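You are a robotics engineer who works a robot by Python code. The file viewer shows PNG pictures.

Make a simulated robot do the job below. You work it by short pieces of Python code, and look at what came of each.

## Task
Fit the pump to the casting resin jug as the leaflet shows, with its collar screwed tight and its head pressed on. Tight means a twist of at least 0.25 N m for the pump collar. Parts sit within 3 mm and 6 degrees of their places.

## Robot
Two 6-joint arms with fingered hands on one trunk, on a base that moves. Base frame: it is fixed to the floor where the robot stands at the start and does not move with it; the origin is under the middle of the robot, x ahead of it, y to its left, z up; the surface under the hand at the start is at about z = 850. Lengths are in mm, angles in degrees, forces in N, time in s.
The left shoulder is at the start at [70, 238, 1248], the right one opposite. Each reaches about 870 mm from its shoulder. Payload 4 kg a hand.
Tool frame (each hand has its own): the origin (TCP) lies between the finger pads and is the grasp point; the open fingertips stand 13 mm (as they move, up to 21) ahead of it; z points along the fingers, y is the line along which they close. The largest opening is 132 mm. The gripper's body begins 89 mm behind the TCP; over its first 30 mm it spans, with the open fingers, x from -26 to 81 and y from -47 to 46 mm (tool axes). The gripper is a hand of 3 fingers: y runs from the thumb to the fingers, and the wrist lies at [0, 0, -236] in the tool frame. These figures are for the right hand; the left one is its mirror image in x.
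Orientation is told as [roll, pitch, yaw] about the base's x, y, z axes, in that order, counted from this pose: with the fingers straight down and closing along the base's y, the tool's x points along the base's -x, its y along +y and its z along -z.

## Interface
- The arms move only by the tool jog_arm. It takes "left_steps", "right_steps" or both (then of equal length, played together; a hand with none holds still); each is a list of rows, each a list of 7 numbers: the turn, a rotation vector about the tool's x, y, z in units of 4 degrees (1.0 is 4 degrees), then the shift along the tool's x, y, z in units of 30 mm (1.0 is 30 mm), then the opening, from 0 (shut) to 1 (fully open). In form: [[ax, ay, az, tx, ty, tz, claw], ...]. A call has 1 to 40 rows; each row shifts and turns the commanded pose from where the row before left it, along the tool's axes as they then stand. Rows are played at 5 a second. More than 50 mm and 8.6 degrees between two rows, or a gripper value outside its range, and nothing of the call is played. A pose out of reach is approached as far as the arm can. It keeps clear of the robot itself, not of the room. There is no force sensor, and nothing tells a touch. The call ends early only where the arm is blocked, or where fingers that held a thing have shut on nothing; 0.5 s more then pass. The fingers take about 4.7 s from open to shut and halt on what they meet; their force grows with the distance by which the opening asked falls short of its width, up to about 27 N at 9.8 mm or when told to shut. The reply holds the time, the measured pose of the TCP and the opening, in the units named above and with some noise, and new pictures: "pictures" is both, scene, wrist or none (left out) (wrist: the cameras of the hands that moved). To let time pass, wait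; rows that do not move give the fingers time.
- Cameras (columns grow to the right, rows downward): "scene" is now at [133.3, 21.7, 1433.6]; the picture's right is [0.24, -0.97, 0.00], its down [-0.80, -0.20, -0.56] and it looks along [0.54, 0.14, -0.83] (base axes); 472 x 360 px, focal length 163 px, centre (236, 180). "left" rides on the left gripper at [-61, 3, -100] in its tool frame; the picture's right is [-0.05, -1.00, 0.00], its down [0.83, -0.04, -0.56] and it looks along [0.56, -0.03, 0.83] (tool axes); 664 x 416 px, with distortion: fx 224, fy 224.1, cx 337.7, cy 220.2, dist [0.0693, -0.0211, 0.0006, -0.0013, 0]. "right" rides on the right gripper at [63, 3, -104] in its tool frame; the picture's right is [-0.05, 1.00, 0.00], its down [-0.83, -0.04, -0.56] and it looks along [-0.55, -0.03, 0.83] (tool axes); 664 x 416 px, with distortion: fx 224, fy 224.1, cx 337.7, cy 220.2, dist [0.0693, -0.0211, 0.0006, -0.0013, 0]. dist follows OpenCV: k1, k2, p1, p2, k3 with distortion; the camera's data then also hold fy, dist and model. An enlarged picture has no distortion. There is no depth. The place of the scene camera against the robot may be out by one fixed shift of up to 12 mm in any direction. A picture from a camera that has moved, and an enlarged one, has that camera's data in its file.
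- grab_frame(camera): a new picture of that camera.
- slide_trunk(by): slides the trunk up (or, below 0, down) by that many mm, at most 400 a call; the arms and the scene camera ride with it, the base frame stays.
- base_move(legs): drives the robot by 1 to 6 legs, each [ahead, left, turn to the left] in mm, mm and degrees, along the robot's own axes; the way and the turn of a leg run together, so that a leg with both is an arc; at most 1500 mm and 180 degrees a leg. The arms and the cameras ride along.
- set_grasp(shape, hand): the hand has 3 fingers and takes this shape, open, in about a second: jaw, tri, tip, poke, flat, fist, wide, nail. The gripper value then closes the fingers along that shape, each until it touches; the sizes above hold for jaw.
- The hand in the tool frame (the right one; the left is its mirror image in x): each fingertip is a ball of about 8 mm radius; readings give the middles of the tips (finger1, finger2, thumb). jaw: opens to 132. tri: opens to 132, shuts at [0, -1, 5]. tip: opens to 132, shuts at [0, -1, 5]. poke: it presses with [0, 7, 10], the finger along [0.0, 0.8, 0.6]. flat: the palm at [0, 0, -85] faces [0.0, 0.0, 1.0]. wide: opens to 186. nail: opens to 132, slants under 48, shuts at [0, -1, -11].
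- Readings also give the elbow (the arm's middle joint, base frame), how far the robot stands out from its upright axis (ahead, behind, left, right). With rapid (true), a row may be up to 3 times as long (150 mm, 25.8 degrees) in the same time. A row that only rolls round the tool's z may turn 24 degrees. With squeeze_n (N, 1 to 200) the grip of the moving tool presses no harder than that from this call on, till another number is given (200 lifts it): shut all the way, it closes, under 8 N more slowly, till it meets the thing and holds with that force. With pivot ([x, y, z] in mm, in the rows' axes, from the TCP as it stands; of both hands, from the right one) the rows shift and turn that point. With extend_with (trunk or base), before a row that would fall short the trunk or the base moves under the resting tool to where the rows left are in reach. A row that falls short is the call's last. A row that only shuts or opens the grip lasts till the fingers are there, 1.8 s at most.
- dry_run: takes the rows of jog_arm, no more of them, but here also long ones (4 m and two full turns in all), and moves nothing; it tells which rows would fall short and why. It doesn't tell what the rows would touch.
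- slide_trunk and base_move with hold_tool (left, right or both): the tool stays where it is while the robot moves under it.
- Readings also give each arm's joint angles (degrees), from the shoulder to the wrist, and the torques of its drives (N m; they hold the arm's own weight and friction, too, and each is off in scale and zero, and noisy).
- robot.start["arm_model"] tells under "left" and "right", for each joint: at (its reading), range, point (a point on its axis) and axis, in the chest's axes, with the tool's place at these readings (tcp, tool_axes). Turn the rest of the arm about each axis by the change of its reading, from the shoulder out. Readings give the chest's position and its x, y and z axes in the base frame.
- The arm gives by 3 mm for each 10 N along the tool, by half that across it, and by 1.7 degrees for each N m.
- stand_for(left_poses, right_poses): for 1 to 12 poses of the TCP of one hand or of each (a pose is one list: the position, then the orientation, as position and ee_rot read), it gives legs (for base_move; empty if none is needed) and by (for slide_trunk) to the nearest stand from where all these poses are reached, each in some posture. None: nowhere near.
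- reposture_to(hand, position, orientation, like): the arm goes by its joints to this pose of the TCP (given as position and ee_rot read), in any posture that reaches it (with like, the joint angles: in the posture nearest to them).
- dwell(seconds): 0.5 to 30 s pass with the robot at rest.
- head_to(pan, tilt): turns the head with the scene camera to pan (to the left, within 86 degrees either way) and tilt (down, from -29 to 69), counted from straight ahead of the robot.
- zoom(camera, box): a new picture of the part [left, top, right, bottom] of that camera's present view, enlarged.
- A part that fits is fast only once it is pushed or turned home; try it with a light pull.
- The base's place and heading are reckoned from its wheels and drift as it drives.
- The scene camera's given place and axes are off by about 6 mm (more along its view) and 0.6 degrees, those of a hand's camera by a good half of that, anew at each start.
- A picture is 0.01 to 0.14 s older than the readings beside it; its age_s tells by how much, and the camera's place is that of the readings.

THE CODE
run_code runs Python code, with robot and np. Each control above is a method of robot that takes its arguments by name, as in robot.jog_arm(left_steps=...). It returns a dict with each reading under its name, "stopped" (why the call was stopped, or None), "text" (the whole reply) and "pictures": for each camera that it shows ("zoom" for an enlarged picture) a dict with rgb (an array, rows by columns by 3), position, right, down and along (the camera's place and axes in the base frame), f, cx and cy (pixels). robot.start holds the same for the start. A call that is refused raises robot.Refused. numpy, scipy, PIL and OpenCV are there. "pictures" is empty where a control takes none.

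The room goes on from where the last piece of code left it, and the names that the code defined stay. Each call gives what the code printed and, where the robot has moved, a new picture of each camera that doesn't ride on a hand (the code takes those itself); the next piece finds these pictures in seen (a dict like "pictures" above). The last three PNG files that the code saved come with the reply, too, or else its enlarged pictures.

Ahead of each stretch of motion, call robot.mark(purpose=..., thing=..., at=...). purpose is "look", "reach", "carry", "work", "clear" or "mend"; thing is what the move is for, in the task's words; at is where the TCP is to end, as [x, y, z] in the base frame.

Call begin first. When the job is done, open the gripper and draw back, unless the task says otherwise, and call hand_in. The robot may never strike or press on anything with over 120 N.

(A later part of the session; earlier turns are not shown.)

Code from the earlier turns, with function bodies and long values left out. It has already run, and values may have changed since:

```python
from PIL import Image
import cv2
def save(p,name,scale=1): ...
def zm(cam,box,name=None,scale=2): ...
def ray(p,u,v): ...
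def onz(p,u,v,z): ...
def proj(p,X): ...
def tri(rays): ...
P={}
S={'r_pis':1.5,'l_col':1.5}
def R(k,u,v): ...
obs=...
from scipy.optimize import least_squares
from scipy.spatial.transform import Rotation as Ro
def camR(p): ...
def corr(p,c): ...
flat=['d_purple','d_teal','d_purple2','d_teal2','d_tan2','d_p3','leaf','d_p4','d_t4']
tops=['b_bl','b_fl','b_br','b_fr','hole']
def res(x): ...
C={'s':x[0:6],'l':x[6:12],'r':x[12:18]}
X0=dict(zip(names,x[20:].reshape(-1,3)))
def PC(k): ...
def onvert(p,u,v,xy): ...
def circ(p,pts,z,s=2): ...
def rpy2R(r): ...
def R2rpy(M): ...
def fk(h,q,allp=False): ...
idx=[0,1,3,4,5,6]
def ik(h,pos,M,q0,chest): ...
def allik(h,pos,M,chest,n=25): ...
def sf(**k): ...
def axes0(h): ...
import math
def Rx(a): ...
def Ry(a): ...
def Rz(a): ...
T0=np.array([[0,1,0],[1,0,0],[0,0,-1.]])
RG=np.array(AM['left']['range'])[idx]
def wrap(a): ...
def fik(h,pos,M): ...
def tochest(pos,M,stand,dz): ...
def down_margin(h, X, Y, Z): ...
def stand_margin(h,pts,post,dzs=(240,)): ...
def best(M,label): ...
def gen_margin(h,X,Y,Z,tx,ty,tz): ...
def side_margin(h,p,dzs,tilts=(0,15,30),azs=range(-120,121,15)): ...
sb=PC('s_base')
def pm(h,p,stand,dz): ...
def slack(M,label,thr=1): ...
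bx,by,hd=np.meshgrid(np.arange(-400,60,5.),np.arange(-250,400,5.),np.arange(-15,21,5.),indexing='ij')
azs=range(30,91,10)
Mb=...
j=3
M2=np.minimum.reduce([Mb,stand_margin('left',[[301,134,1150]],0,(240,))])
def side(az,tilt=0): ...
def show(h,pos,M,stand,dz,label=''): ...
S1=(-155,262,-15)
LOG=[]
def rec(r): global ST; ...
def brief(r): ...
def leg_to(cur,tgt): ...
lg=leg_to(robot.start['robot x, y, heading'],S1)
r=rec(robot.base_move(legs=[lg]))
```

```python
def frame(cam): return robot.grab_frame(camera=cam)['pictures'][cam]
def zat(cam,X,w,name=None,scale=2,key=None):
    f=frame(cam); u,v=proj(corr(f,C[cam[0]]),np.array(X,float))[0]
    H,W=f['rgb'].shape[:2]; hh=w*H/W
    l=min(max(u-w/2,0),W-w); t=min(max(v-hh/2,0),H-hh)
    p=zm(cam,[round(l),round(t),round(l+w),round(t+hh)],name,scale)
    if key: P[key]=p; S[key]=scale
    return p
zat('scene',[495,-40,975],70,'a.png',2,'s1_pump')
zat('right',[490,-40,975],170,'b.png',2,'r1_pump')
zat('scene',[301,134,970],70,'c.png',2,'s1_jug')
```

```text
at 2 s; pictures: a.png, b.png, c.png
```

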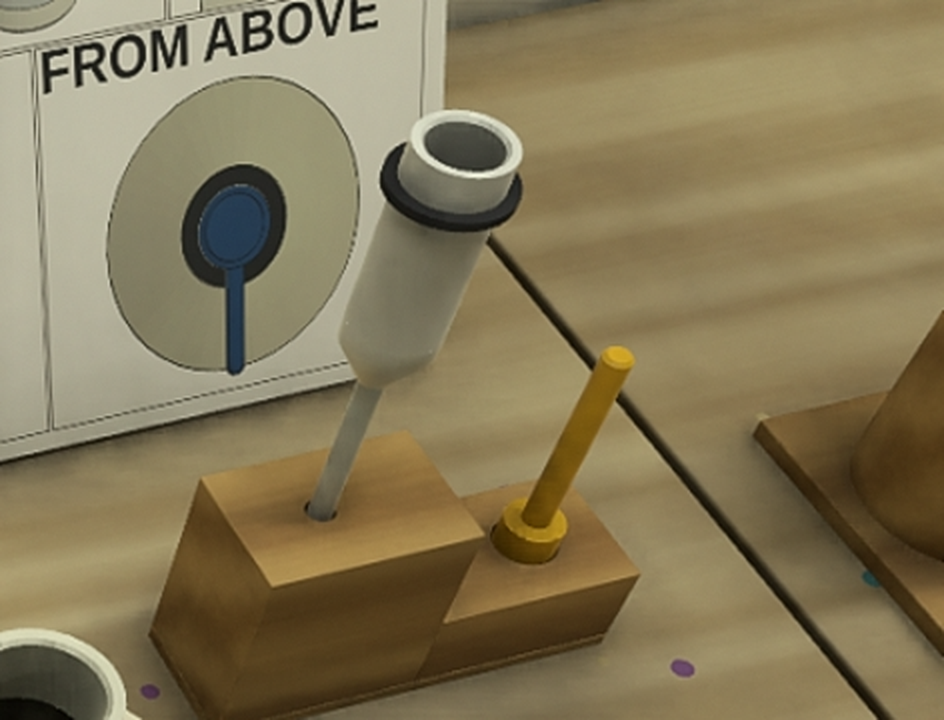

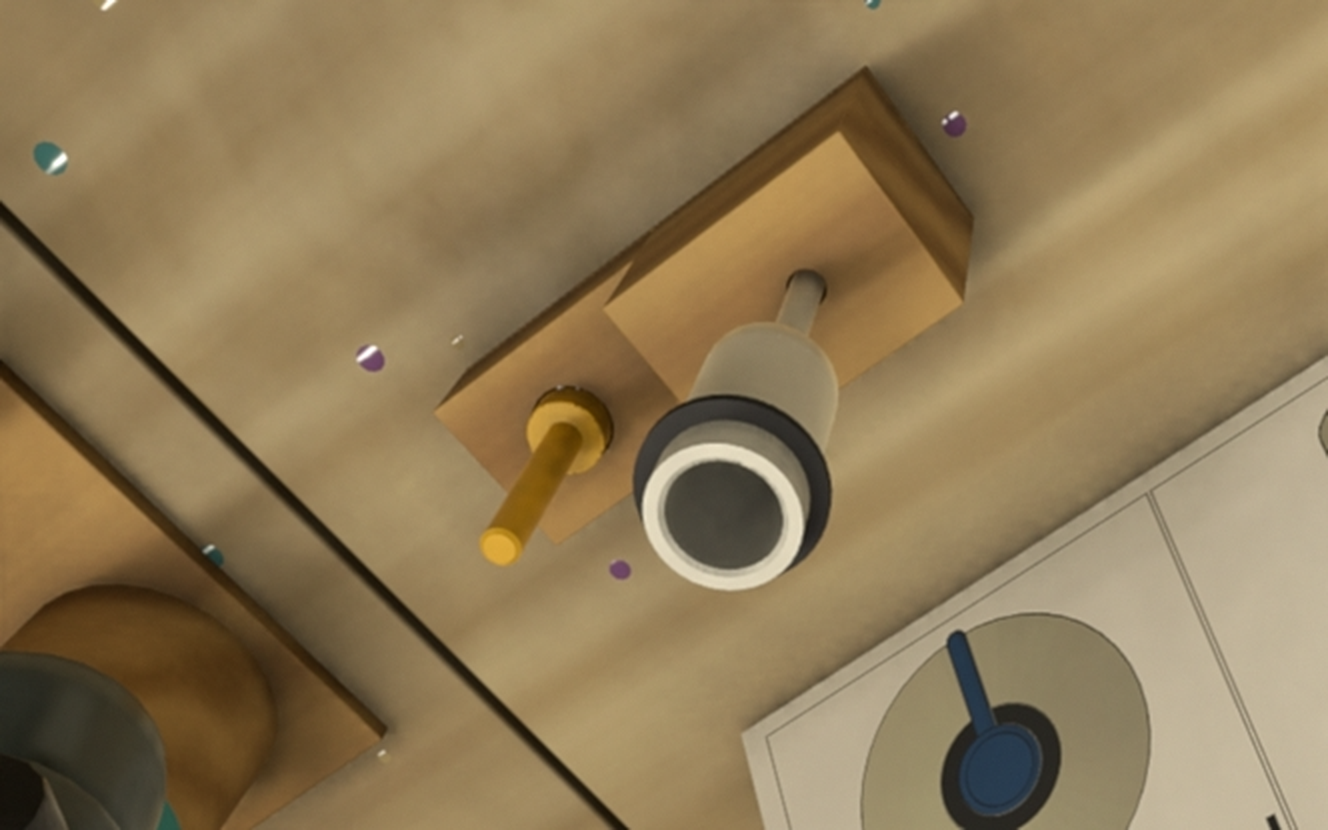

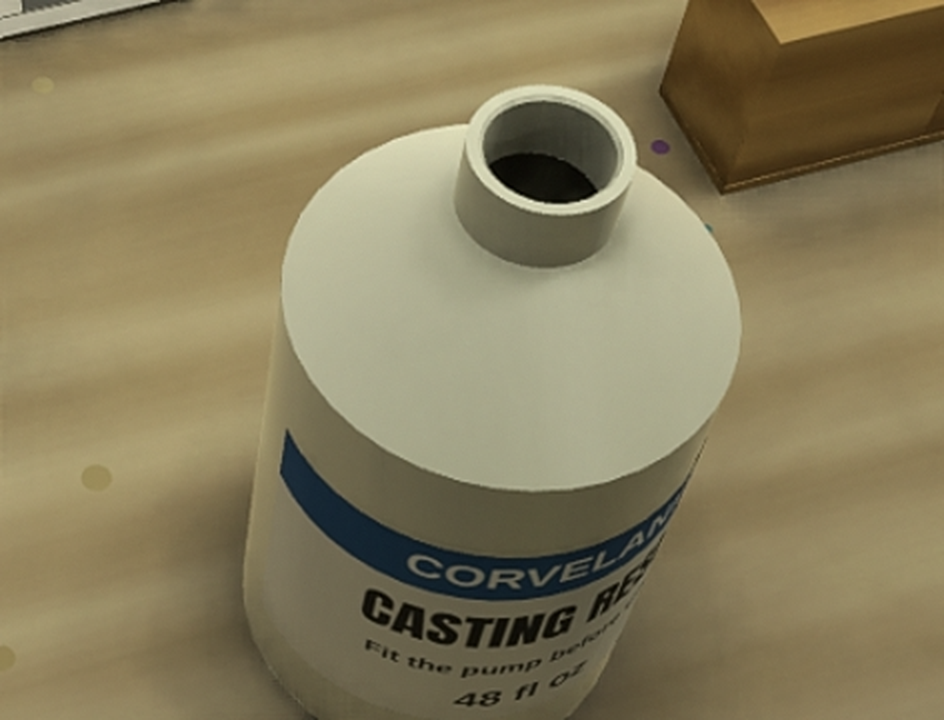

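```python
def add(k,**kw):
    for n,(u,v) in kw.items(): obs.setdefault(n,[]).append((k,u,v))
add('s_pump',ptop=(427,159))
add('s1_pump',ptop=(466,144),b_bl=(201,480),b_fl=(273,587),b_br=(407,433),b_fr=(484,536),c_fr=(640,574),pistop=(618,357),d_purple=(150,691),d_purple2=(683,668),hole=(321,511))
add('r1_pump',ptop=(724,516),b_bl=(962,299),b_fl=(839,131),b_fr=(605,309),c_fr=(435,412),c_br=(557,543),pistop=(500,547),d_purple=(954,124),d_purple2=(370,358),hole=(806,290))
add('s1_jug',neck=(551,149),d_purple=(660,147))
STAND={'':0,'1':1}; CUR=1
def vid(k): return k.split('_')[0]
def applyodo(p,o):
    q=dict(p); Rb=Rz(math.radians(o[2])); c=np.array([400,100,0.])
    q['position']=Rb@(np.array(p['position'])-c)+c+[o[0],o[1],0]
    for a in ('right','down','along'): q[a]=Rb@np.array(p[a])
    return q
def BA(verbose=True):
    global C,X0,ODO,VW
    names=[n for n in obs if len(obs[n])>1]
    views=sorted({vid(k) for n in names for k,_,_ in obs[n]}); stands=sorted(set(STAND.values())-{CUR})
    nv,ns=len(views),len(stands)
    # precompute camera-frame rays
    O=[]
    for i,n in enumerate(names):
        for k,u,v in obs[n]:
            s=S.get(k,2); o,d=ray(P[k],u/s,v/s); M=camR(P[k]); O.append((i,k,views.index(vid(k)),M.T@d))
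    keys=sorted({o[1] for o in O}); KM={k:camR(P[k]) for k in keys}
    G={k:(np.array([o[0] for o in O if o[1]==k]),np.array([o[3] for o in O if o[1]==k])) for k in keys}
    fl=[i for i,n in enumerate(names) if n in flat or n.startswith('d_')]; tp=[i for i,n in enumerate(names) if n in tops]
    def unpack(x):
        return {'s':x[0:6],'l':x[6:12],'r':x[12:18]},x[18],x[19],x[20:20+3*ns].reshape(-1,3),x[20+3*ns:20+3*ns+6*nv].reshape(-1,6),x[20+3*ns+6*nv:].reshape(-1,3)
    def res(x,parts=False):
        Cc,zt,zb,od,vw,X=unpack(x)
        r=[Cc['s']/[7,7,10,.6,.6,.6],Cc['l']/[3,3,4,.35,.35,.35],Cc['r']/[3,3,4,.35,.35,.35],(od/[8,8,1]).ravel(),(vw/[.4,.4,.4,.12,.12,.12]).ravel(),(X[fl,2]-zt)/.4,(X[tp,2]-zb)/.4,[(zt-850)/10]]
        pr={}
        for k in keys:
            c=Cc[k[0]]+vw[views.index(vid(k))]; M=KM[k]; o=P[k]['position']+M@c[:3]; M2=M@Ro.from_rotvec(np.radians(c[3:])).as_matrix()
            sd=STAND[vid(k)[1:]]
            if sd!=CUR:
                oo=od[stands.index(sd)]; Rb=Rz(math.radians(oo[2])); cc=np.array([400,100,0.]); o=Rb@(o-cc)+cc+[oo[0],oo[1],0]; M2=Rb@M2
            ii,D=G[k]; V=X[ii]-o; e=np.cross(V,D@M2.T); pr[k]=dict(zip([names[i] for i in ii],np.round(np.linalg.norm(e,axis=1),1).tolist()))
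            r.append((e/(0.15+np.linalg.norm(V,axis=1,keepdims=True)*0.0006)).ravel())
        return pr if parts else np.concatenate(r)
    x0=np.r_[np.zeros(18),847,921,np.zeros(3*ns+6*nv),np.ravel([X0[n] if n in X0 else tri([R(*x) for x in obs[n]])[0] for n in names])]
    sol=least_squares(res,x0); C,zt,zb,od,vw,X=unpack(sol.x)
    X0=dict(zip(names,X)); ODO=dict(zip(stands,od)); VW=dict(zip(views,vw))
    if verbose:
        print('cost',2*sol.cost,'C',C,'zt',zt,'zb',zb,'odo',ODO); print('vw',VW)
        print({k:{n:e for n,e in v.items() if e>0.8} for k,v in res(sol.x,True).items() if max(v.values())>0.8})
def PC(k):
    p=corr(P[k],C[k[0]]+VW.get(vid(k),0)); sd=STAND.get(vid(k)[1:],CUR)
    return p if sd==CUR else applyodo(p,ODO[sd])
BA()
for n in ('ptop','hole','pistop','neck','collar','head'): print(n,X0[n])
```

```text
cost 52.35120716425293 C {'s': array([ 1.22, -0.06,  7.67, -1.38,  0.4 , -0.61]), 'l': array([-0.04, -2.65, -7.12, -0.3 ,  0.11, -0.1 ]), 'r': array([-0.49, -4.74, -3.41,  0.24,  0.09, -0.22])} zt 847.1743313440941 zb 921.6369367663287 odo {0: array([ 1.74, -4.75, -0.13])}
vw {'l': array([-0.  , -0.05, -0.07, -0.04,  0.01, -0.01]), 'r': array([ 0.02, -0.14, -0.04,  0.08,  0.03, -0.03]), 'r1': array([-0.03,  0.05,  0.  , -0.06, -0.02,  0.  ]), 's': array([ 0.06, -0.02,  0.05, -0.12,  0.03,  0.01]), 's1': array([-0.06,  0.02, -0.03,  0.07, -0.02, -0.04])}
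{'s_col': {'head': 0.9, 'leaf': 1.7}}
ptop [ 489.05   -8.24 1057.16]
hole [488.86  -9.83 921.8 ]
pistop [514.67 -95.87 961.75]
neck [ 303.01  129.47 1052.74]
collar [539.43 374.91 873.25]
head [385.67 283.2  870.23]
at 2 s; pictures: none, as the robot has not moved
```

```python
CMD={}; CLAW={'left':1.0,'right':1.0}
def meas(h,r=None):
    r=r or ST; return np.array(r[h+'_position'],float),rpy2R(r[h+'_ee_rot'])
def sync(h): CMD[h]=meas(h)
def mkrows(h,poses,claws=None):
    p0,M0=CMD[h]; rows=[]
    for i,(p,M) in enumerate(poses):
        rv=np.degrees(Ro.from_matrix(M0.T@M).as_rotvec()); t=M0.T@(np.array(p)-p0)
        rows.append([*map(float,rv/4),*map(float,t/30),float(CLAW[h] if claws is None else claws[i])]); p0,M0=np.array(p,float),M
    return rows
def ease(n,a=0.3):
    t=np.linspace(0,1,n+1)[1:]; v=1/(1-a)
    return np.where(t<a,v*t*t/(2*a),np.where(t>1-a,1-v*(1-t)**2/(2*a),v*(t-a/2)))
def rowmax(rows): 
    a=np.array(rows); return np.linalg.norm(a[:,:3],axis=1).max()*4,np.linalg.norm(a[:,3:6],axis=1).max()*30
def chestpose(p,M,r=None):
    r=r or ST; A_=np.array(r['chest axes']); return A_@(np.array(p)-np.array(r['chest position'])),A_@M
def trace(h,poses,every=3):
    q=np.array(ST[h+'_joint angles'])[idx]; mm=99
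    for i,(p,M) in enumerate(poses):
        s=fik(h,*chestpose(p,M))
        if not s: print(i,'no ik',p); continue
        qq,m,el=min(s,key=lambda x:np.abs(x[0]-q).sum()); st_=np.abs(qq-q).max(); q=qq; mm=min(mm,m.min())
        if i%every==0 or i==len(poses)-1: print(i,np.round(p),np.round(q),'margin %.0f step %.0f'%(m.min(),st_))
    print('min margin',mm)
def play(h,poses,claws=None,**kw):
    rows=mkrows(h,poses,claws)
    r=rec(robot.jog_arm(**{h+'_steps':rows},**kw)); CMD[h]=(np.array(poses[-1][0],float),poses[-1][1]); CLAW[h]=rows[-1][6]
    p,M=meas(h); print(h,'stopped',r['stopped'],'pos',p,'err',p-CMD[h][0],'roterr',np.degrees(Ro.from_matrix(M@CMD[h][1].T).as_rotvec()),'gap',r[h+'_finger_gap'],'t',r['time_s'])
    return r
def bez(pts,s):
    pts=[np.array(p,float) for p in pts]
    while len(pts)>1: pts=[(1-s)*a+s*b for a,b in zip(pts,pts[1:])]
    return pts[0]
sync('right'); sync('left')
AZ=30; G=np.array([489,-8.3,1042.]); pre=G-75*side(AZ)[:,2]
p0=CMD['right'][0]
poses=[(bez([p0,p0+[-50,-70,-40],pre+[-50,-45,40],pre],s),side(-15.3+(AZ+15.3)*s,90*(1-s))@Rz(-np.pi*(1-s))) for s in ease(32,.2)]
claws=np.linspace(1,70/132,32)
rows=mkrows('right',poses,claws); print(rowmax(rows)); trace('right',poses)
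print(robot.dry_run(right_steps=rows)['text'])
```

```text
(np.float64(7.64320281072944), np.float64(12.662011105605758))
0 no ik [ 442.64   71.06 1252.73]
3 [ 436.   61. 1247.] [  91.  -20.   43.   -1. -129.  -64.] margin -14 step 9
6 [ 423.   40. 1230.] [  77.  -22.   69.  -11. -133.  -58.] margin -18 step 9
9 [ 411.   14. 1205.] [  65.  -21.   90.  -15. -131.  -49.] margin -16 step 6
12 [ 401.  -10. 1177.] [  53.  -18.  105.   -9. -125.  -35.] margin -10 step 5
15 [ 396.  -30. 1148.] [  42.  -10.  116.    6. -115.  -14.] margin 0 step 7
18 [ 395.  -46. 1118.] [ 31.   1. 121.  24. -98.   9.] margin 17 step 7
21 [ 398.  -56. 1090.] [ 20.  12. 120.  40. -76.  26.] margin 24 step 8
24 [ 406.  -57. 1065.] [ 14.  17. 113.  56. -57.  34.] margin 31 step 6
27 [ 417.  -51. 1048.] [ 12.  16. 105.  74. -48.  32.] margin 39 step 5
30 [ 424.  -46. 1042.] [ 12.  14. 100.  83. -47.  30.] margin 37 step 2
31 [ 424.  -46. 1042.] [ 13.  14. 100.  83. -47.  30.] margin 37 step 1
min margin -18.118861613542123
right hand would fall short: row 2, 3, 4, 5, 6, 7, 8, 9, 10, 11, 12, 13, 14, 15, 16, 17, 20, 23, 24, 25, 26, 27 (row 2: joint 3, 5 at its end (1 is at the shoulder); short by 3.0 mm and 1.0 degrees; another posture of the arm reaches the last pose; with extend_with the robot looks for a place from which the rows are in reach)
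right fingertips at the last pose, as now bent (base frame): [[462.0, -105.0, 1056.0], [462.0, -105.0, 1032.0], [386.0, 23.0, 1044.0]]
at 2 s; pictures: scene
```

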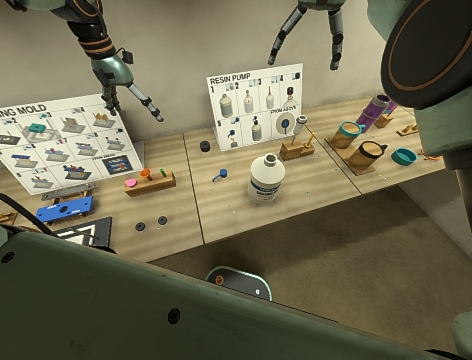

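```python
def ffk(h,q):
    sg=1 if h=='left' else -1; p,r,e,a,b,c=np.radians(q)
    sh=np.array([66.2,sg*237.6,.6]); Rs=Ry(-p)@Rx(sg*r); el=sh+Rs@np.array([30.7,0,-320.4]); Ra=Rs@Ry(-e); w=el+Ra@np.array([-29,0,-315.6])
    M=Ra@Rz(sg*a)@Ry(-b)@Rz(sg*c)@T0
    return w+236.4*M[:,2],M,el,w
def wfk(h,q,r=None):
    r=r or ST; A_=np.array(r['chest axes']).T; c=np.array(r['chest position']); p,M,el,w=ffk(h,q)
    return c+A_@p,A_@M,c+A_@el,c+A_@w
def handpts(h,gap):
    g=gap/2+8; sx=1 if h=='right' else -1; L=[]
    for x,s in ((12,1),(-12,1),(0,-1)):
        for z,y,rad in ((5,g,8),(-20,g,12),(-50,(g+45)/2+5,16),(-90,35,16)): L.append((x,s*y,z,rad))
    L+=[(0,0,-110,35),(55*sx,0,-112,30),(0,0,-160,45),(0,0,-236,50)]
    return np.array(L,float)
def dcyl(Q,c,r,zt):
    dr=np.maximum(np.linalg.norm(Q[:,:2]-np.array(c)[:2],axis=1)-r,0); dz=np.maximum(Q[:,2]-zt,0); return np.hypot(dr,dz)
LF=np.array([np.array([515,298,847])*(1-a)+np.array([640,-105,847])*a+b*np.array([146,47,260]) for a in np.linspace(0,1,40) for b in np.linspace(0,1,30)])
OBS={'pump':lambda Q:dcyl(Q,X0['ptop'],19,1058),'jug':lambda Q:np.minimum(dcyl(Q,X0['neck'],56,1005),dcyl(Q,X0['neck'],25,1055)),
 'piston':lambda Q:dcyl(Q,X0['pistop'],5,962),'mugs':lambda Q:np.minimum(dcyl(Q,(561,-275),50,955),dcyl(Q,(435,-313),50,955)),
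 'leaflet':lambda Q:np.linalg.norm(Q[:,None]-LF[None],axis=2).min(1),'bench':lambda Q:np.hypot(np.maximum(Q[:,2]-847,0),np.maximum(196-.96*Q[:,0]-.279*Q[:,1],0))}
def clear(h,poses,gaps):
    out={}
    for i,((p,M),g) in enumerate(zip(poses,np.broadcast_to(gaps,len(poses)))):
        H=handpts(h,g); Q=p+H[:,:3]@M.T
        for k,f in OBS.items():
            d=(f(Q)-H[:,3]).min()
            if k not in out or d<out[k][0]: out[k]=(round(float(d)),i)
    return out
q0=np.array(ST['right_joint angles'])[idx]
q1=min(fik('right',*chestpose(pre,side(AZ))),key=lambda x:np.abs(x[0]-[13,14,100,83,-47,30]).sum())[0]
pp=[wfk('right',q0+(q1-q0)*s)[:2] for s in np.linspace(0,1,21)]
for p,M in pp[::2]: print(p,M[:,2])
print(clear('right',pp,132))
```

```text
[ 437.92   74.04 1256.21] [-0.01  0.   -1.  ]
[ 483.76   76.75 1216.67] [ 0.1   0.2  -0.97]
[ 521.18   73.04 1181.27] [ 0.22  0.37 -0.9 ]
[ 548.77   61.89 1149.4 ] [ 0.34  0.49 -0.8 ]
[ 565.04   44.14 1120.65] [ 0.46  0.57 -0.68]
[ 568.91   22.12 1095.16] [ 0.57  0.6  -0.55]
[ 560.08   -0.95 1073.56] [ 0.67  0.61 -0.43]
[ 539.29  -21.66 1056.79] [ 0.75  0.59 -0.31]
[ 508.17  -37.12 1045.69] [ 0.81  0.56 -0.2 ]
[ 468.94  -45.41 1040.74] [ 0.84  0.53 -0.09]
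[ 424.09  -45.81 1041.99] [ 0.87  0.5  -0.  ]
{'pump': (-16, 12), 'jug': (78, 20), 'piston': (70, 19), 'mugs': (139, 18), 'leaflet': (118, 10), 'bench': (147, 20)}
at 2 s; pictures: none, as the robot has not moved
```

```python
from scipy.optimize import minimize
def jplan(h,q0,q1,gaps,want=45,N=16,skip=()):
    ss=np.linspace(0,1,N+1)
    def f(x):
        qs=[bez([q0,x[:6],x[6:],q1],s) for s in ss]; pp=[wfk(h,q)[:2] for q in qs]; r=[]
        Pp=np.array([p for p,_ in pp]); r+=list((np.diff(Pp,axis=0)/10).ravel()); r+=list((np.diff(np.array(qs),axis=0)/8).ravel())
        for s,q,(p,M) in zip(ss[1:-1],qs[1:-1],pp[1:-1]):
            m=np.minimum(q-RG[:,0],RG[:,1]-q); r+=list(np.maximum(0,min(6,40*s)-m))
            H=handpts(h,gaps[0]+(gaps[1]-gaps[0])*s); Q=p+H[:,:3]@M.T
            for k,g in OBS.items():
                if k not in skip: r.append(max(0,want-(g(Q)-H[:,3]).min())/3)
        return np.array(r)
    x=least_squares(f,np.r_[q0+(q1-q0)/3,q0+(q1-q0)*2/3],max_nfev=40).x
    return [q0,x[:6],x[6:],q1]
def jposes(h,ctrl,end,n,a=.2):
    fine=np.linspace(0,1,201); pp=[wfk(h,bez(ctrl,s))[:2] for s in fine]
    d=np.r_[0,np.cumsum([math.hypot(np.linalg.norm(b[0]-a_[0])/35,np.degrees(Ro.from_matrix(a_[1].T@b[1]).magnitude())/8) for a_,b in zip(pp,pp[1:])])]
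    e0=CMD[h][0]-pp[0][0]; r0=Ro.from_matrix(CMD[h][1]@pp[0][1].T).as_rotvec(); out=[]
    for u in ease(n,a):
        s=np.interp(u*d[-1],d,fine); p,M=wfk(h,bez(ctrl,s))[:2]
        out.append((p+e0*(1-u),Ro.from_rotvec(r0*(1-u)).as_matrix()@Ro.from_matrix(M).as_matrix()))
    out[-1]=end
    return out
q0c=q0.copy(); q0c[4]=-115
ctrl=jplan('right',q0c,q1,(132,70))
poses=jposes('right',ctrl,(pre,side(AZ)),30); claws=np.linspace(1,70/132,30)
rows=mkrows('right',poses,claws); print(rowmax(rows)); trace('right',poses); print(clear('right',poses,claws*132))
print(robot.dry_run(right_steps=rows)['text'])
```

```text
(np.float64(6.467346662693662), np.float64(14.23402667155726))
0 no ik [ 444.12   71.51 1252.25]
1 no ik [ 447.12   70.92 1249.71]
2 no ik [ 451.94   69.86 1245.54]
3 no ik [ 458.31   68.22 1239.82]
4 no ik [ 465.89   65.8  1232.68]
5 no ik [ 474.25   62.31 1224.32]
6 no ik [ 482.24   57.77 1215.66]
7 no ik [ 489.07   52.38 1207.46]
9 [ 499.   39. 1192.] [  92.   -6.   22.   36. -106.  -44.] margin 9 step 5
12 [ 505.   12. 1171.] [  81.    1.   33.   51. -104.  -32.] margin 11 step 5
15 [ 499.  -18. 1149.] [  69.    7.   44.   66. -100.  -18.] margin 15 step 5
18 [ 481.  -43. 1123.] [ 56.  12.  57.  79. -93.  -4.] margin 22 step 5
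21 [ 460.  -52. 1088.] [ 40.  16.  72.  88. -80.  10.] margin 35 step 5
24 [ 441.  -46. 1054.] [ 24.  16.  88.  89. -62.  23.] margin 39 step 6
27 [ 427.  -45. 1043.] [ 14.  15.  98.  84. -49.  29.] margin 38 step 3
29 [ 424.  -46. 1042.] [ 13.  14. 100.  83. -47.  30.] margin 37 step 1
min margin 8.963979901148576
{'pump': (44, 19), 'jug': (101, 29), 'piston': (79, 25), 'mugs': (133, 23), 'leaflet': (203, 12), 'bench': (147, 29)}
every row is in reach
right fingertips at the last pose, as now bent (base frame): [[462.0, -106.0, 1056.0], [462.0, -106.0, 1032.0], [386.0, 23.0, 1044.0]]
at 2 s; pictures: scene
```

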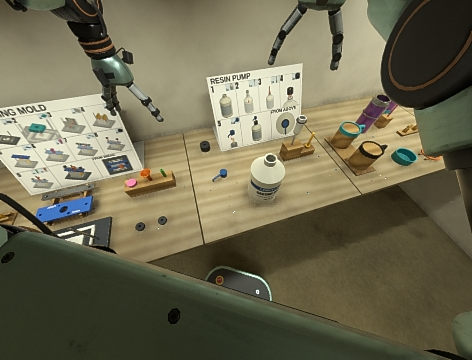

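```python
robot.mark(purpose='reach',thing='pump body',at=G.tolist())
r=play('right',poses,claws); brief(r); print(r['right_fingertips'])
P['r2_full']=frame('right'); S['r2_full']=2; save(P['r2_full'],'a.png',2)
zat('right',[489,-8,1025],200,'b.png',2,'r2_pump')
zat('right',[495,-45,910],220,'c.png',2,'r2_blk')
```

```text
right stopped None pos [ 421.1  -44.3 1042.8] err [-2.95  1.5   0.8 ] roterr [-0.1  -0.02  0.2 ] gap 69.6 t 9.4
t 9.4 stopped None base [-156.0, 263.0, -15.2] chest [-150.3, 260.5, 1248.0]
left [421.7, 533.9, 1124.4] [-0.1, 0.1, -15.2] gap 131.8 q [-20.0, 144.3, 0.0, 98.3, -37.8, 63.3, -84.6] tq [11.18, 6.97, 0.29, -4.25, 0.0, 0.13, 0.12]
right [421.1, -44.3, 1042.8] [71.1, 89.9, -78.7] gap 69.6 q [11.7, 14.8, 0.0, 101.2, 82.9, -46.8, 31.4] tq [11.92, 5.01, -0.7, 5.81, 0.74, 0.6, 0.14]
[[12.2, 42.6, 5.5], [-11.3, 42.5, 4.9], [-0.1, -43.6, 3.9]]
at 9 s; pictures: scene, a.png, b.png, c.png
```

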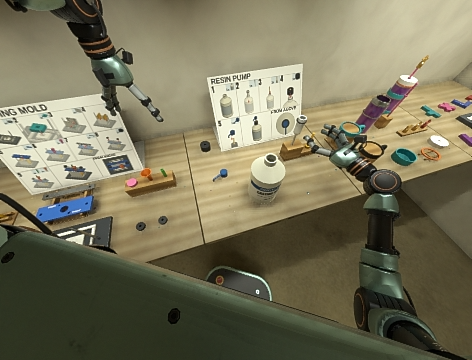

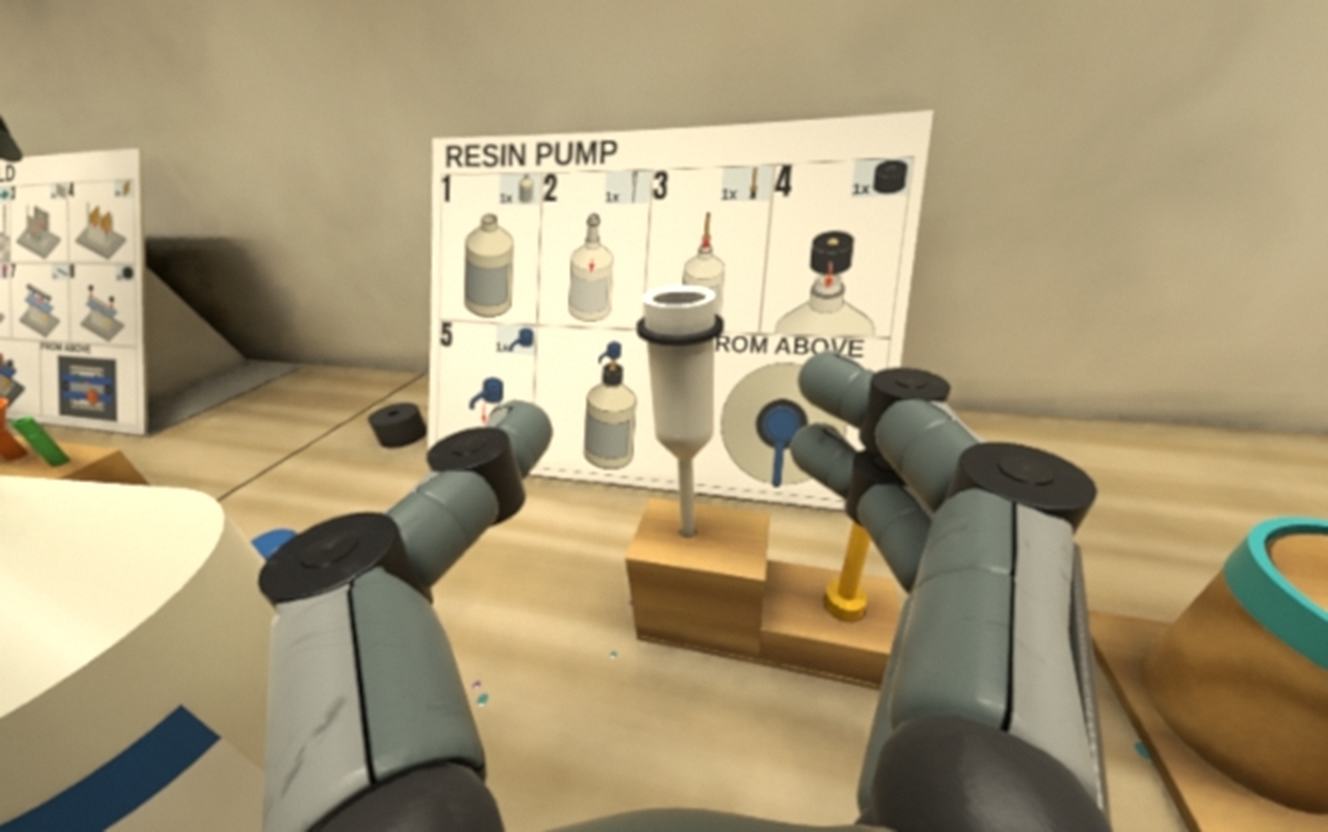

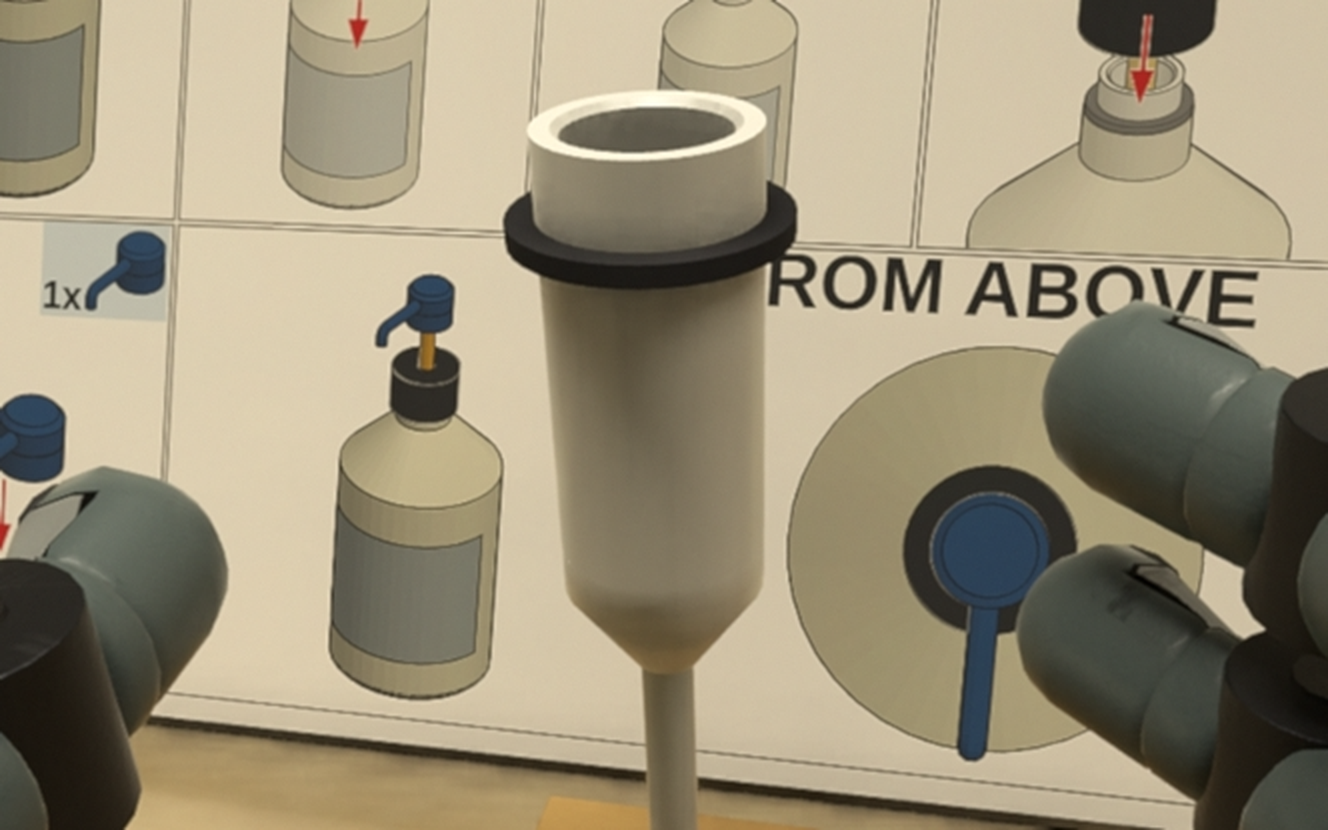

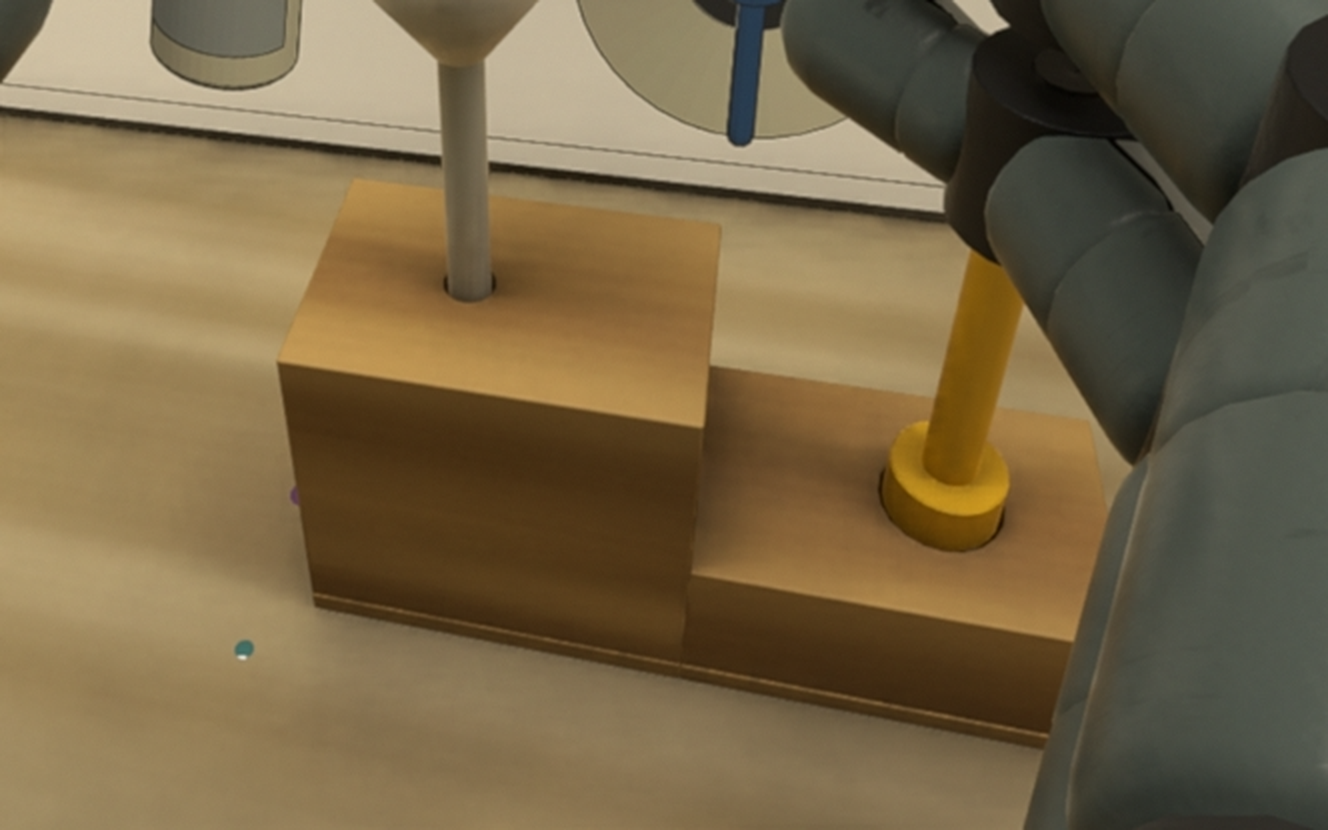

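```python
STAND['2']=1
add('r2_pump',ptop=(647,124))
add('r2_blk',b_bl=(353,180),b_br=(721,225),b_fl=(278,361),b_fr=(703,428),hole=(470,284),d_teal=(244,650))
add('r2_full',collar=(395,414))
BA()
for n in ('ptop','hole','pistop','neck'): print(n,X0[n])
def ring(c,r,ax=(0,0,1),n=72):
    ax=np.array(ax,float); ax/=np.linalg.norm(ax); u=np.cross(ax,[1,0,0] if abs(ax[0])<.9 else [0,1,0]); u/=np.linalg.norm(u); v=np.cross(ax,u)
    t=np.linspace(0,2*np.pi,n); return np.array(c)+r*(np.outer(np.cos(t),u)+np.outer(np.sin(t),v))
def over(p,curves,name,scale=2):
    im=np.array(Image.fromarray(p['rgb']).resize((int(p['rgb'].shape[1]*scale),int(p['rgb'].shape[0]*scale)),Image.LANCZOS))
    for cv_,col in curves:
        for u,v in proj(p,cv_)*scale: cv2.circle(im,(int((u-.5)*16),int((v-.5)*16)),16,col,-1,cv2.LINE_AA,4)
    Image.fromarray(im).save(name)
def tipsW(h,r=None):
    r=r or ST; p,M=meas(h,r); return p+np.array(r[h+'_fingertips'])@M.T
def tipcurves(h,p,col=(255,0,0)): return [(ring(t,8,t-p['position']),col) for t in tipsW(h)]
p=PC('r2_pump'); T=X0['ptop']
over(p,tipcurves('right',p)+[(ring(T,14.3),(0,255,0)),(ring(T-[0,0,12],18),(0,255,0)),(ring(T-[0,0,15],18),(0,255,255))],'a.png')
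zat('scene',[455,-25,1040],60,None,2,'s2_pump'); p=corr(P['s2_pump'],C['s'])
over(p,tipcurves('right',p)+[(ring(T,14.3),(0,255,0))],'b.png')
```

```text
cost 58.743123385436036 C {'s': array([ 2.37, -1.95,  9.22, -1.14,  0.27, -0.69]), 'l': array([ 0.34, -2.65, -9.65, -0.26,  0.2 , -0.15]), 'r': array([ 0.67, -2.2 , -4.11,  0.14,  0.25, -0.3 ])} zt 851.7538583598712 zb 925.6988563584101 odo {0: array([ 1.52, -4.37, -0.15])}
vw {'l': array([ 0.01, -0.05, -0.1 , -0.03,  0.02, -0.02]), 'r': array([ 0.03, -0.14, -0.04,  0.1 ,  0.03, -0.02]), 'r1': array([-0.02,  0.05, -0.  , -0.03, -0.01,  0.02]), 'r2': array([-0.  ,  0.04,  0.  , -0.06,  0.01, -0.03]), 's': array([ 0.06, -0.03,  0.01, -0.1 ,  0.03,  0.01]), 's1': array([-0.05,  0.02,  0.  ,  0.06, -0.02, -0.04])}
{'s_col': {'head': 0.9, 'leaf': 1.9}}
ptop [ 491.91   -6.93 1059.43]
hole [491.29  -7.8  925.91]
pistop [517.19 -93.58 965.44]
neck [ 305.76  129.96 1055.46]
at 9 s; pictures: a.png, b.png
```

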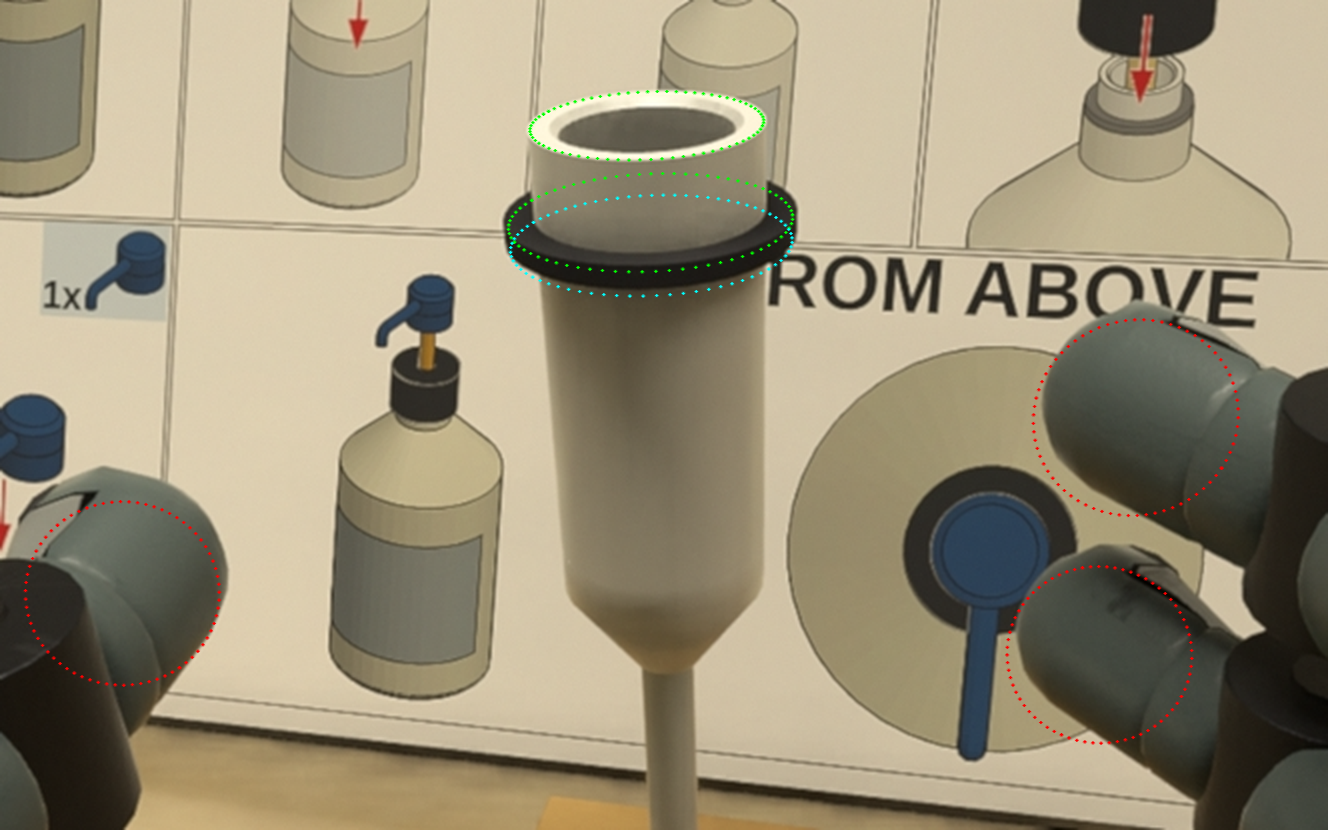

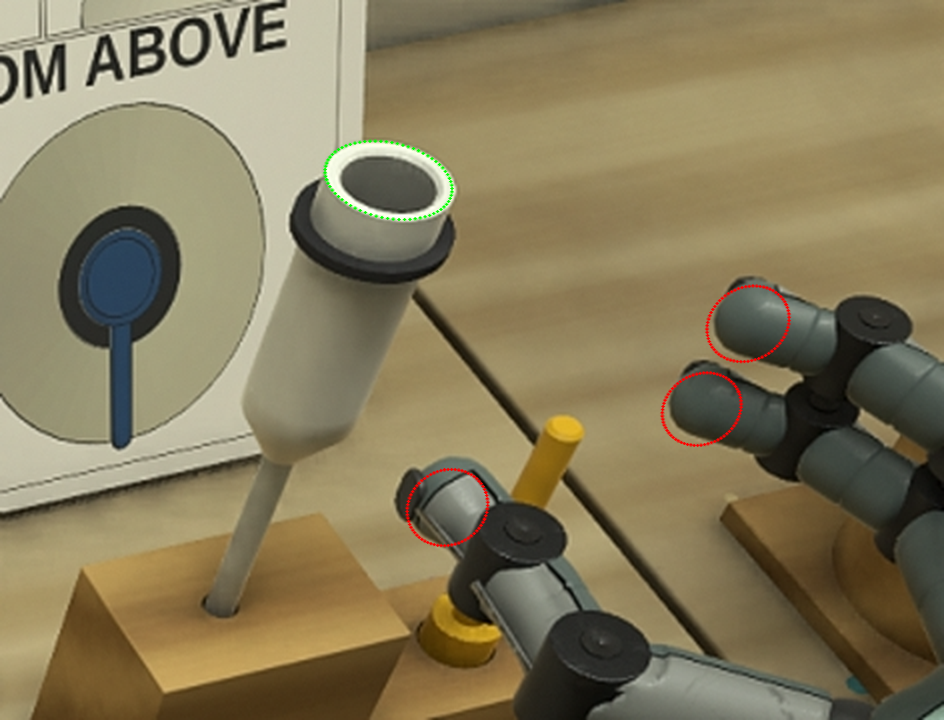

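```python
import inspect
KN={}
def BA(verbose=True):
    global C,X0,ODO,VW,ZT
    names=[n for n in obs if len(obs[n])>1 or n in KN]
    views=sorted({vid(k) for n in names for k,_,_ in obs[n]}); stands=sorted(set(STAND.values())-{CUR})
    nv,ns=len(views),len(stands); O=[]
    for i,n in enumerate(names):
        for k,u,v in obs[n]:
            s=S.get(k,2); o,d=ray(P[k],u/s,v/s); M=camR(P[k]); O.append((i,k,views.index(vid(k)),M.T@d))
    keys=sorted({o[1] for o in O}); KM={k:camR(P[k]) for k in keys}
    G={k:(np.array([o[0] for o in O if o[1]==k]),np.array([o[3] for o in O if o[1]==k])) for k in keys}
    fl=[i for i,n in enumerate(names) if n.startswith('d_')]; tp=[i for i,n in enumerate(names) if n in tops]
    kn=[(i,KN[n]) for i,n in enumerate(names) if n in KN]; cc=np.array([400,100,0.])
    def unpack(x):
        return {'s':x[0:6],'l':x[6:12],'r':x[12:18]},x[18],x[19],x[20:20+3*ns].reshape(-1,3),x[20+3*ns:20+3*ns+6*nv].reshape(-1,6),x[20+3*ns+6*nv:].reshape(-1,3)
    def res(x,parts=False):
        Cc,zt,zb,od,vw,X=unpack(x)
        r=[Cc['s']/[7,7,10,.6,.6,.6],Cc['l']/[3,3,5,.35,.35,.35],Cc['r']/[3,3,5,.35,.35,.35],(od/[8,8,1]).ravel(),(vw/[.4,.4,.4,.12,.12,.12]).ravel(),(X[fl,2]-zt)/.4,(X[tp,2]-zb)/.4,[(zt-850)/10]]
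        for i,(Xk,sd) in kn:
            if sd!=CUR: oo=od[stands.index(sd)]; Xk=Rz(math.radians(oo[2]))@(Xk-cc)+cc+[oo[0],oo[1],0]
            r.append((X[i]-Xk)/.5)
        pr={}
        for k in keys:
            c=Cc[k[0]]+vw[views.index(vid(k))]; M=KM[k]; o=P[k]['position']+M@c[:3]; M2=M@Ro.from_rotvec(np.radians(c[3:])).as_matrix()
            sd=STAND[vid(k)[1:]]
            if sd!=CUR:
                oo=od[stands.index(sd)]; Rb=Rz(math.radians(oo[2])); o=Rb@(o-cc)+cc+[oo[0],oo[1],0]; M2=Rb@M2
            ii,D=G[k]; V=X[ii]-o; e=np.cross(V,D@M2.T)
            if parts: pr[k]=dict(zip([names[i] for i in ii],np.round(np.linalg.norm(e,axis=1),1).tolist()))
            r.append((e/(0.15+np.linalg.norm(V,axis=1,keepdims=True)*0.0006)).ravel())
        return pr if parts else np.concatenate(r)
    x0=np.r_[C['s'],C['l'],C['r'],850,924,np.zeros(3*ns+6*nv),np.ravel([X0[n] if n in X0 else KN[n][0] if n in KN else tri([R(*x) for x in obs[n]])[0] for n in names])]
    sol=least_squares(res,x0,max_nfev=8); C,ZT,zb,od,vw,X=unpack(sol.x)
    X0=dict(zip(names,X)); ODO=dict(zip(stands,od)); VW=dict(zip(views,vw))
    if verbose:
        print('cost',2*sol.cost,'C',C,'zt',ZT,'zb',zb,'odo',ODO)
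        print({k:{n:e for n,e in v.items() if e>0.8} for k,v in res(sol.x,True).items() if max(v.values())>0.8})
for n,t in zip(('f1_2','f2_2','th_2'),tipsW('right')): KN[n]=(t,1)
add('r2_pump',f1_2=(1143,402),f2_2=(1108,636),th_2=(122,571))
add('s2_pump',f1_2=(754,316),f2_2=(709,401),th_2=(453,499),ptop=(390,180),pistop=(564,428),b_bl=(82,570),b_br=(321,515),b_fl=(164,693),b_fr=(409,637),hole=(221,604))
BA()
for n in ('ptop','hole','pistop','neck'): print(n,X0[n])
p=PC('r2_pump'); T=X0['ptop']
over(p,tipcurves('right',p)+[(ring(T,14.4),(0,255,0)),(ring(T-[0,0,11],18.3),(0,255,0)),(ring(T-[0,0,14],18.3),(0,255,255)),(ring(T-[0,0,68],14),(0,255,255)),(ring(T-[0,0,83],4.5),(0,255,255))],'a.png')
```

```text
cost 42.32377611401582 C {'s': array([ 1.48,  1.47,  9.24, -0.82,  0.15, -0.41]), 'l': array([ -0.8 ,  -3.11, -10.64,  -0.07,  -0.06,  -0.12]), 'r': array([ 0.31, -0.83, -3.13,  0.29,  0.33,  0.01])} zt 849.6006178692974 zb 923.7999346168185 odo {0: array([ 1.44, -5.29, -0.18])}
{}
ptop [ 492.32   -6.8  1057.85]
hole [491.73  -6.93 924.07]
pistop [517.44 -93.26 963.18]
neck [ 305.59  131.22 1053.53]
at 9 s; pictures: a.png
```

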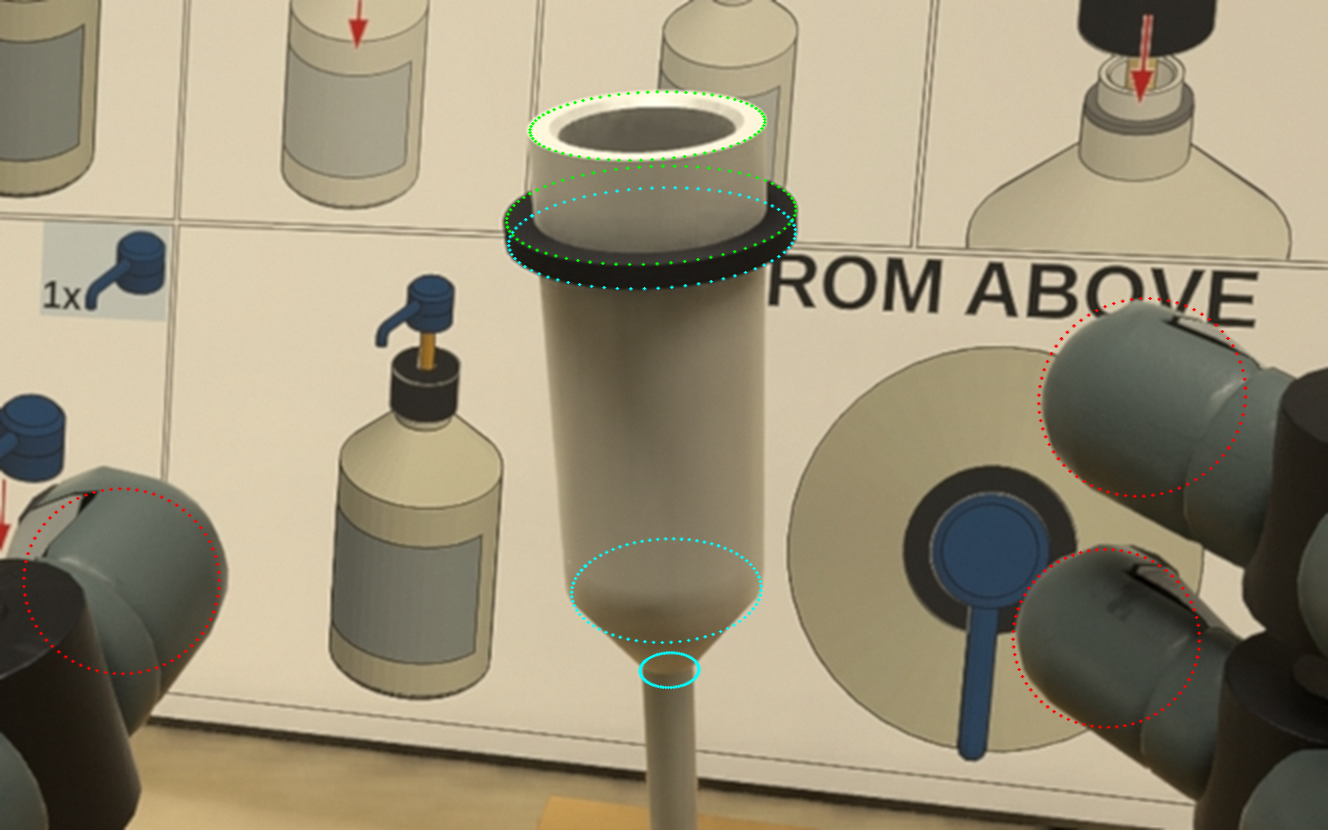

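```python
def lin(h,p1,M1=None,n=None,a=.35,vmax=25):
    p0,M0=CMD[h]; M1=M0 if M1 is None else M1; p1=np.array(p1,float); rv=Ro.from_matrix(M1@M0.T).as_rotvec()
    n=n or max(2,int(math.ceil(max(np.linalg.norm(p1-p0)/vmax,np.degrees(np.linalg.norm(rv))/7)/(1-a))))
    return [(p0+(p1-p0)*s,Ro.from_rotvec(rv*s).as_matrix()@M0) for s in ease(n,a)]
sync('right')
M=side(30); G=np.array([492.25,-6.8,1042.8])-M@[0,2.0,4.4]
poses=lin('right',G,M,8)
robot.mark(purpose='reach',thing='pump body',at=G.tolist())
r=play('right',poses,np.linspace(68,46,8)/132); print(r['right_fingertips'])
zat('right',[492,-7,1035],240,None,2,'r3_pump'); p=corr(P['r3_pump'],C['r']); STAND['3']=1
cur=[(ring(T,14.4),(0,255,0)),(ring(T-[0,0,11],18.3),(0,255,0))]
over(p,tipcurves('right',p)+cur,'a.png')
zat('scene',[492,-7,1040],40,None,2,'s3_pump'); p=corr(P['s3_pump'],C['s'])
over(p,tipcurves('right',p)+cur,'b.png')
```

```text
right stopped None pos [ 487.2   -6.2 1044. ] err [-0.24  1.07  1.2 ] roterr [-0.09 -0.03 -0.4 ] gap 45.2 t 11.4
[[12.2, 31.1, 5.4], [-12.4, 30.8, 5.3], [0.3, -31.8, 4.0]]
at 11 s; pictures: scene, a.png, b.png
```

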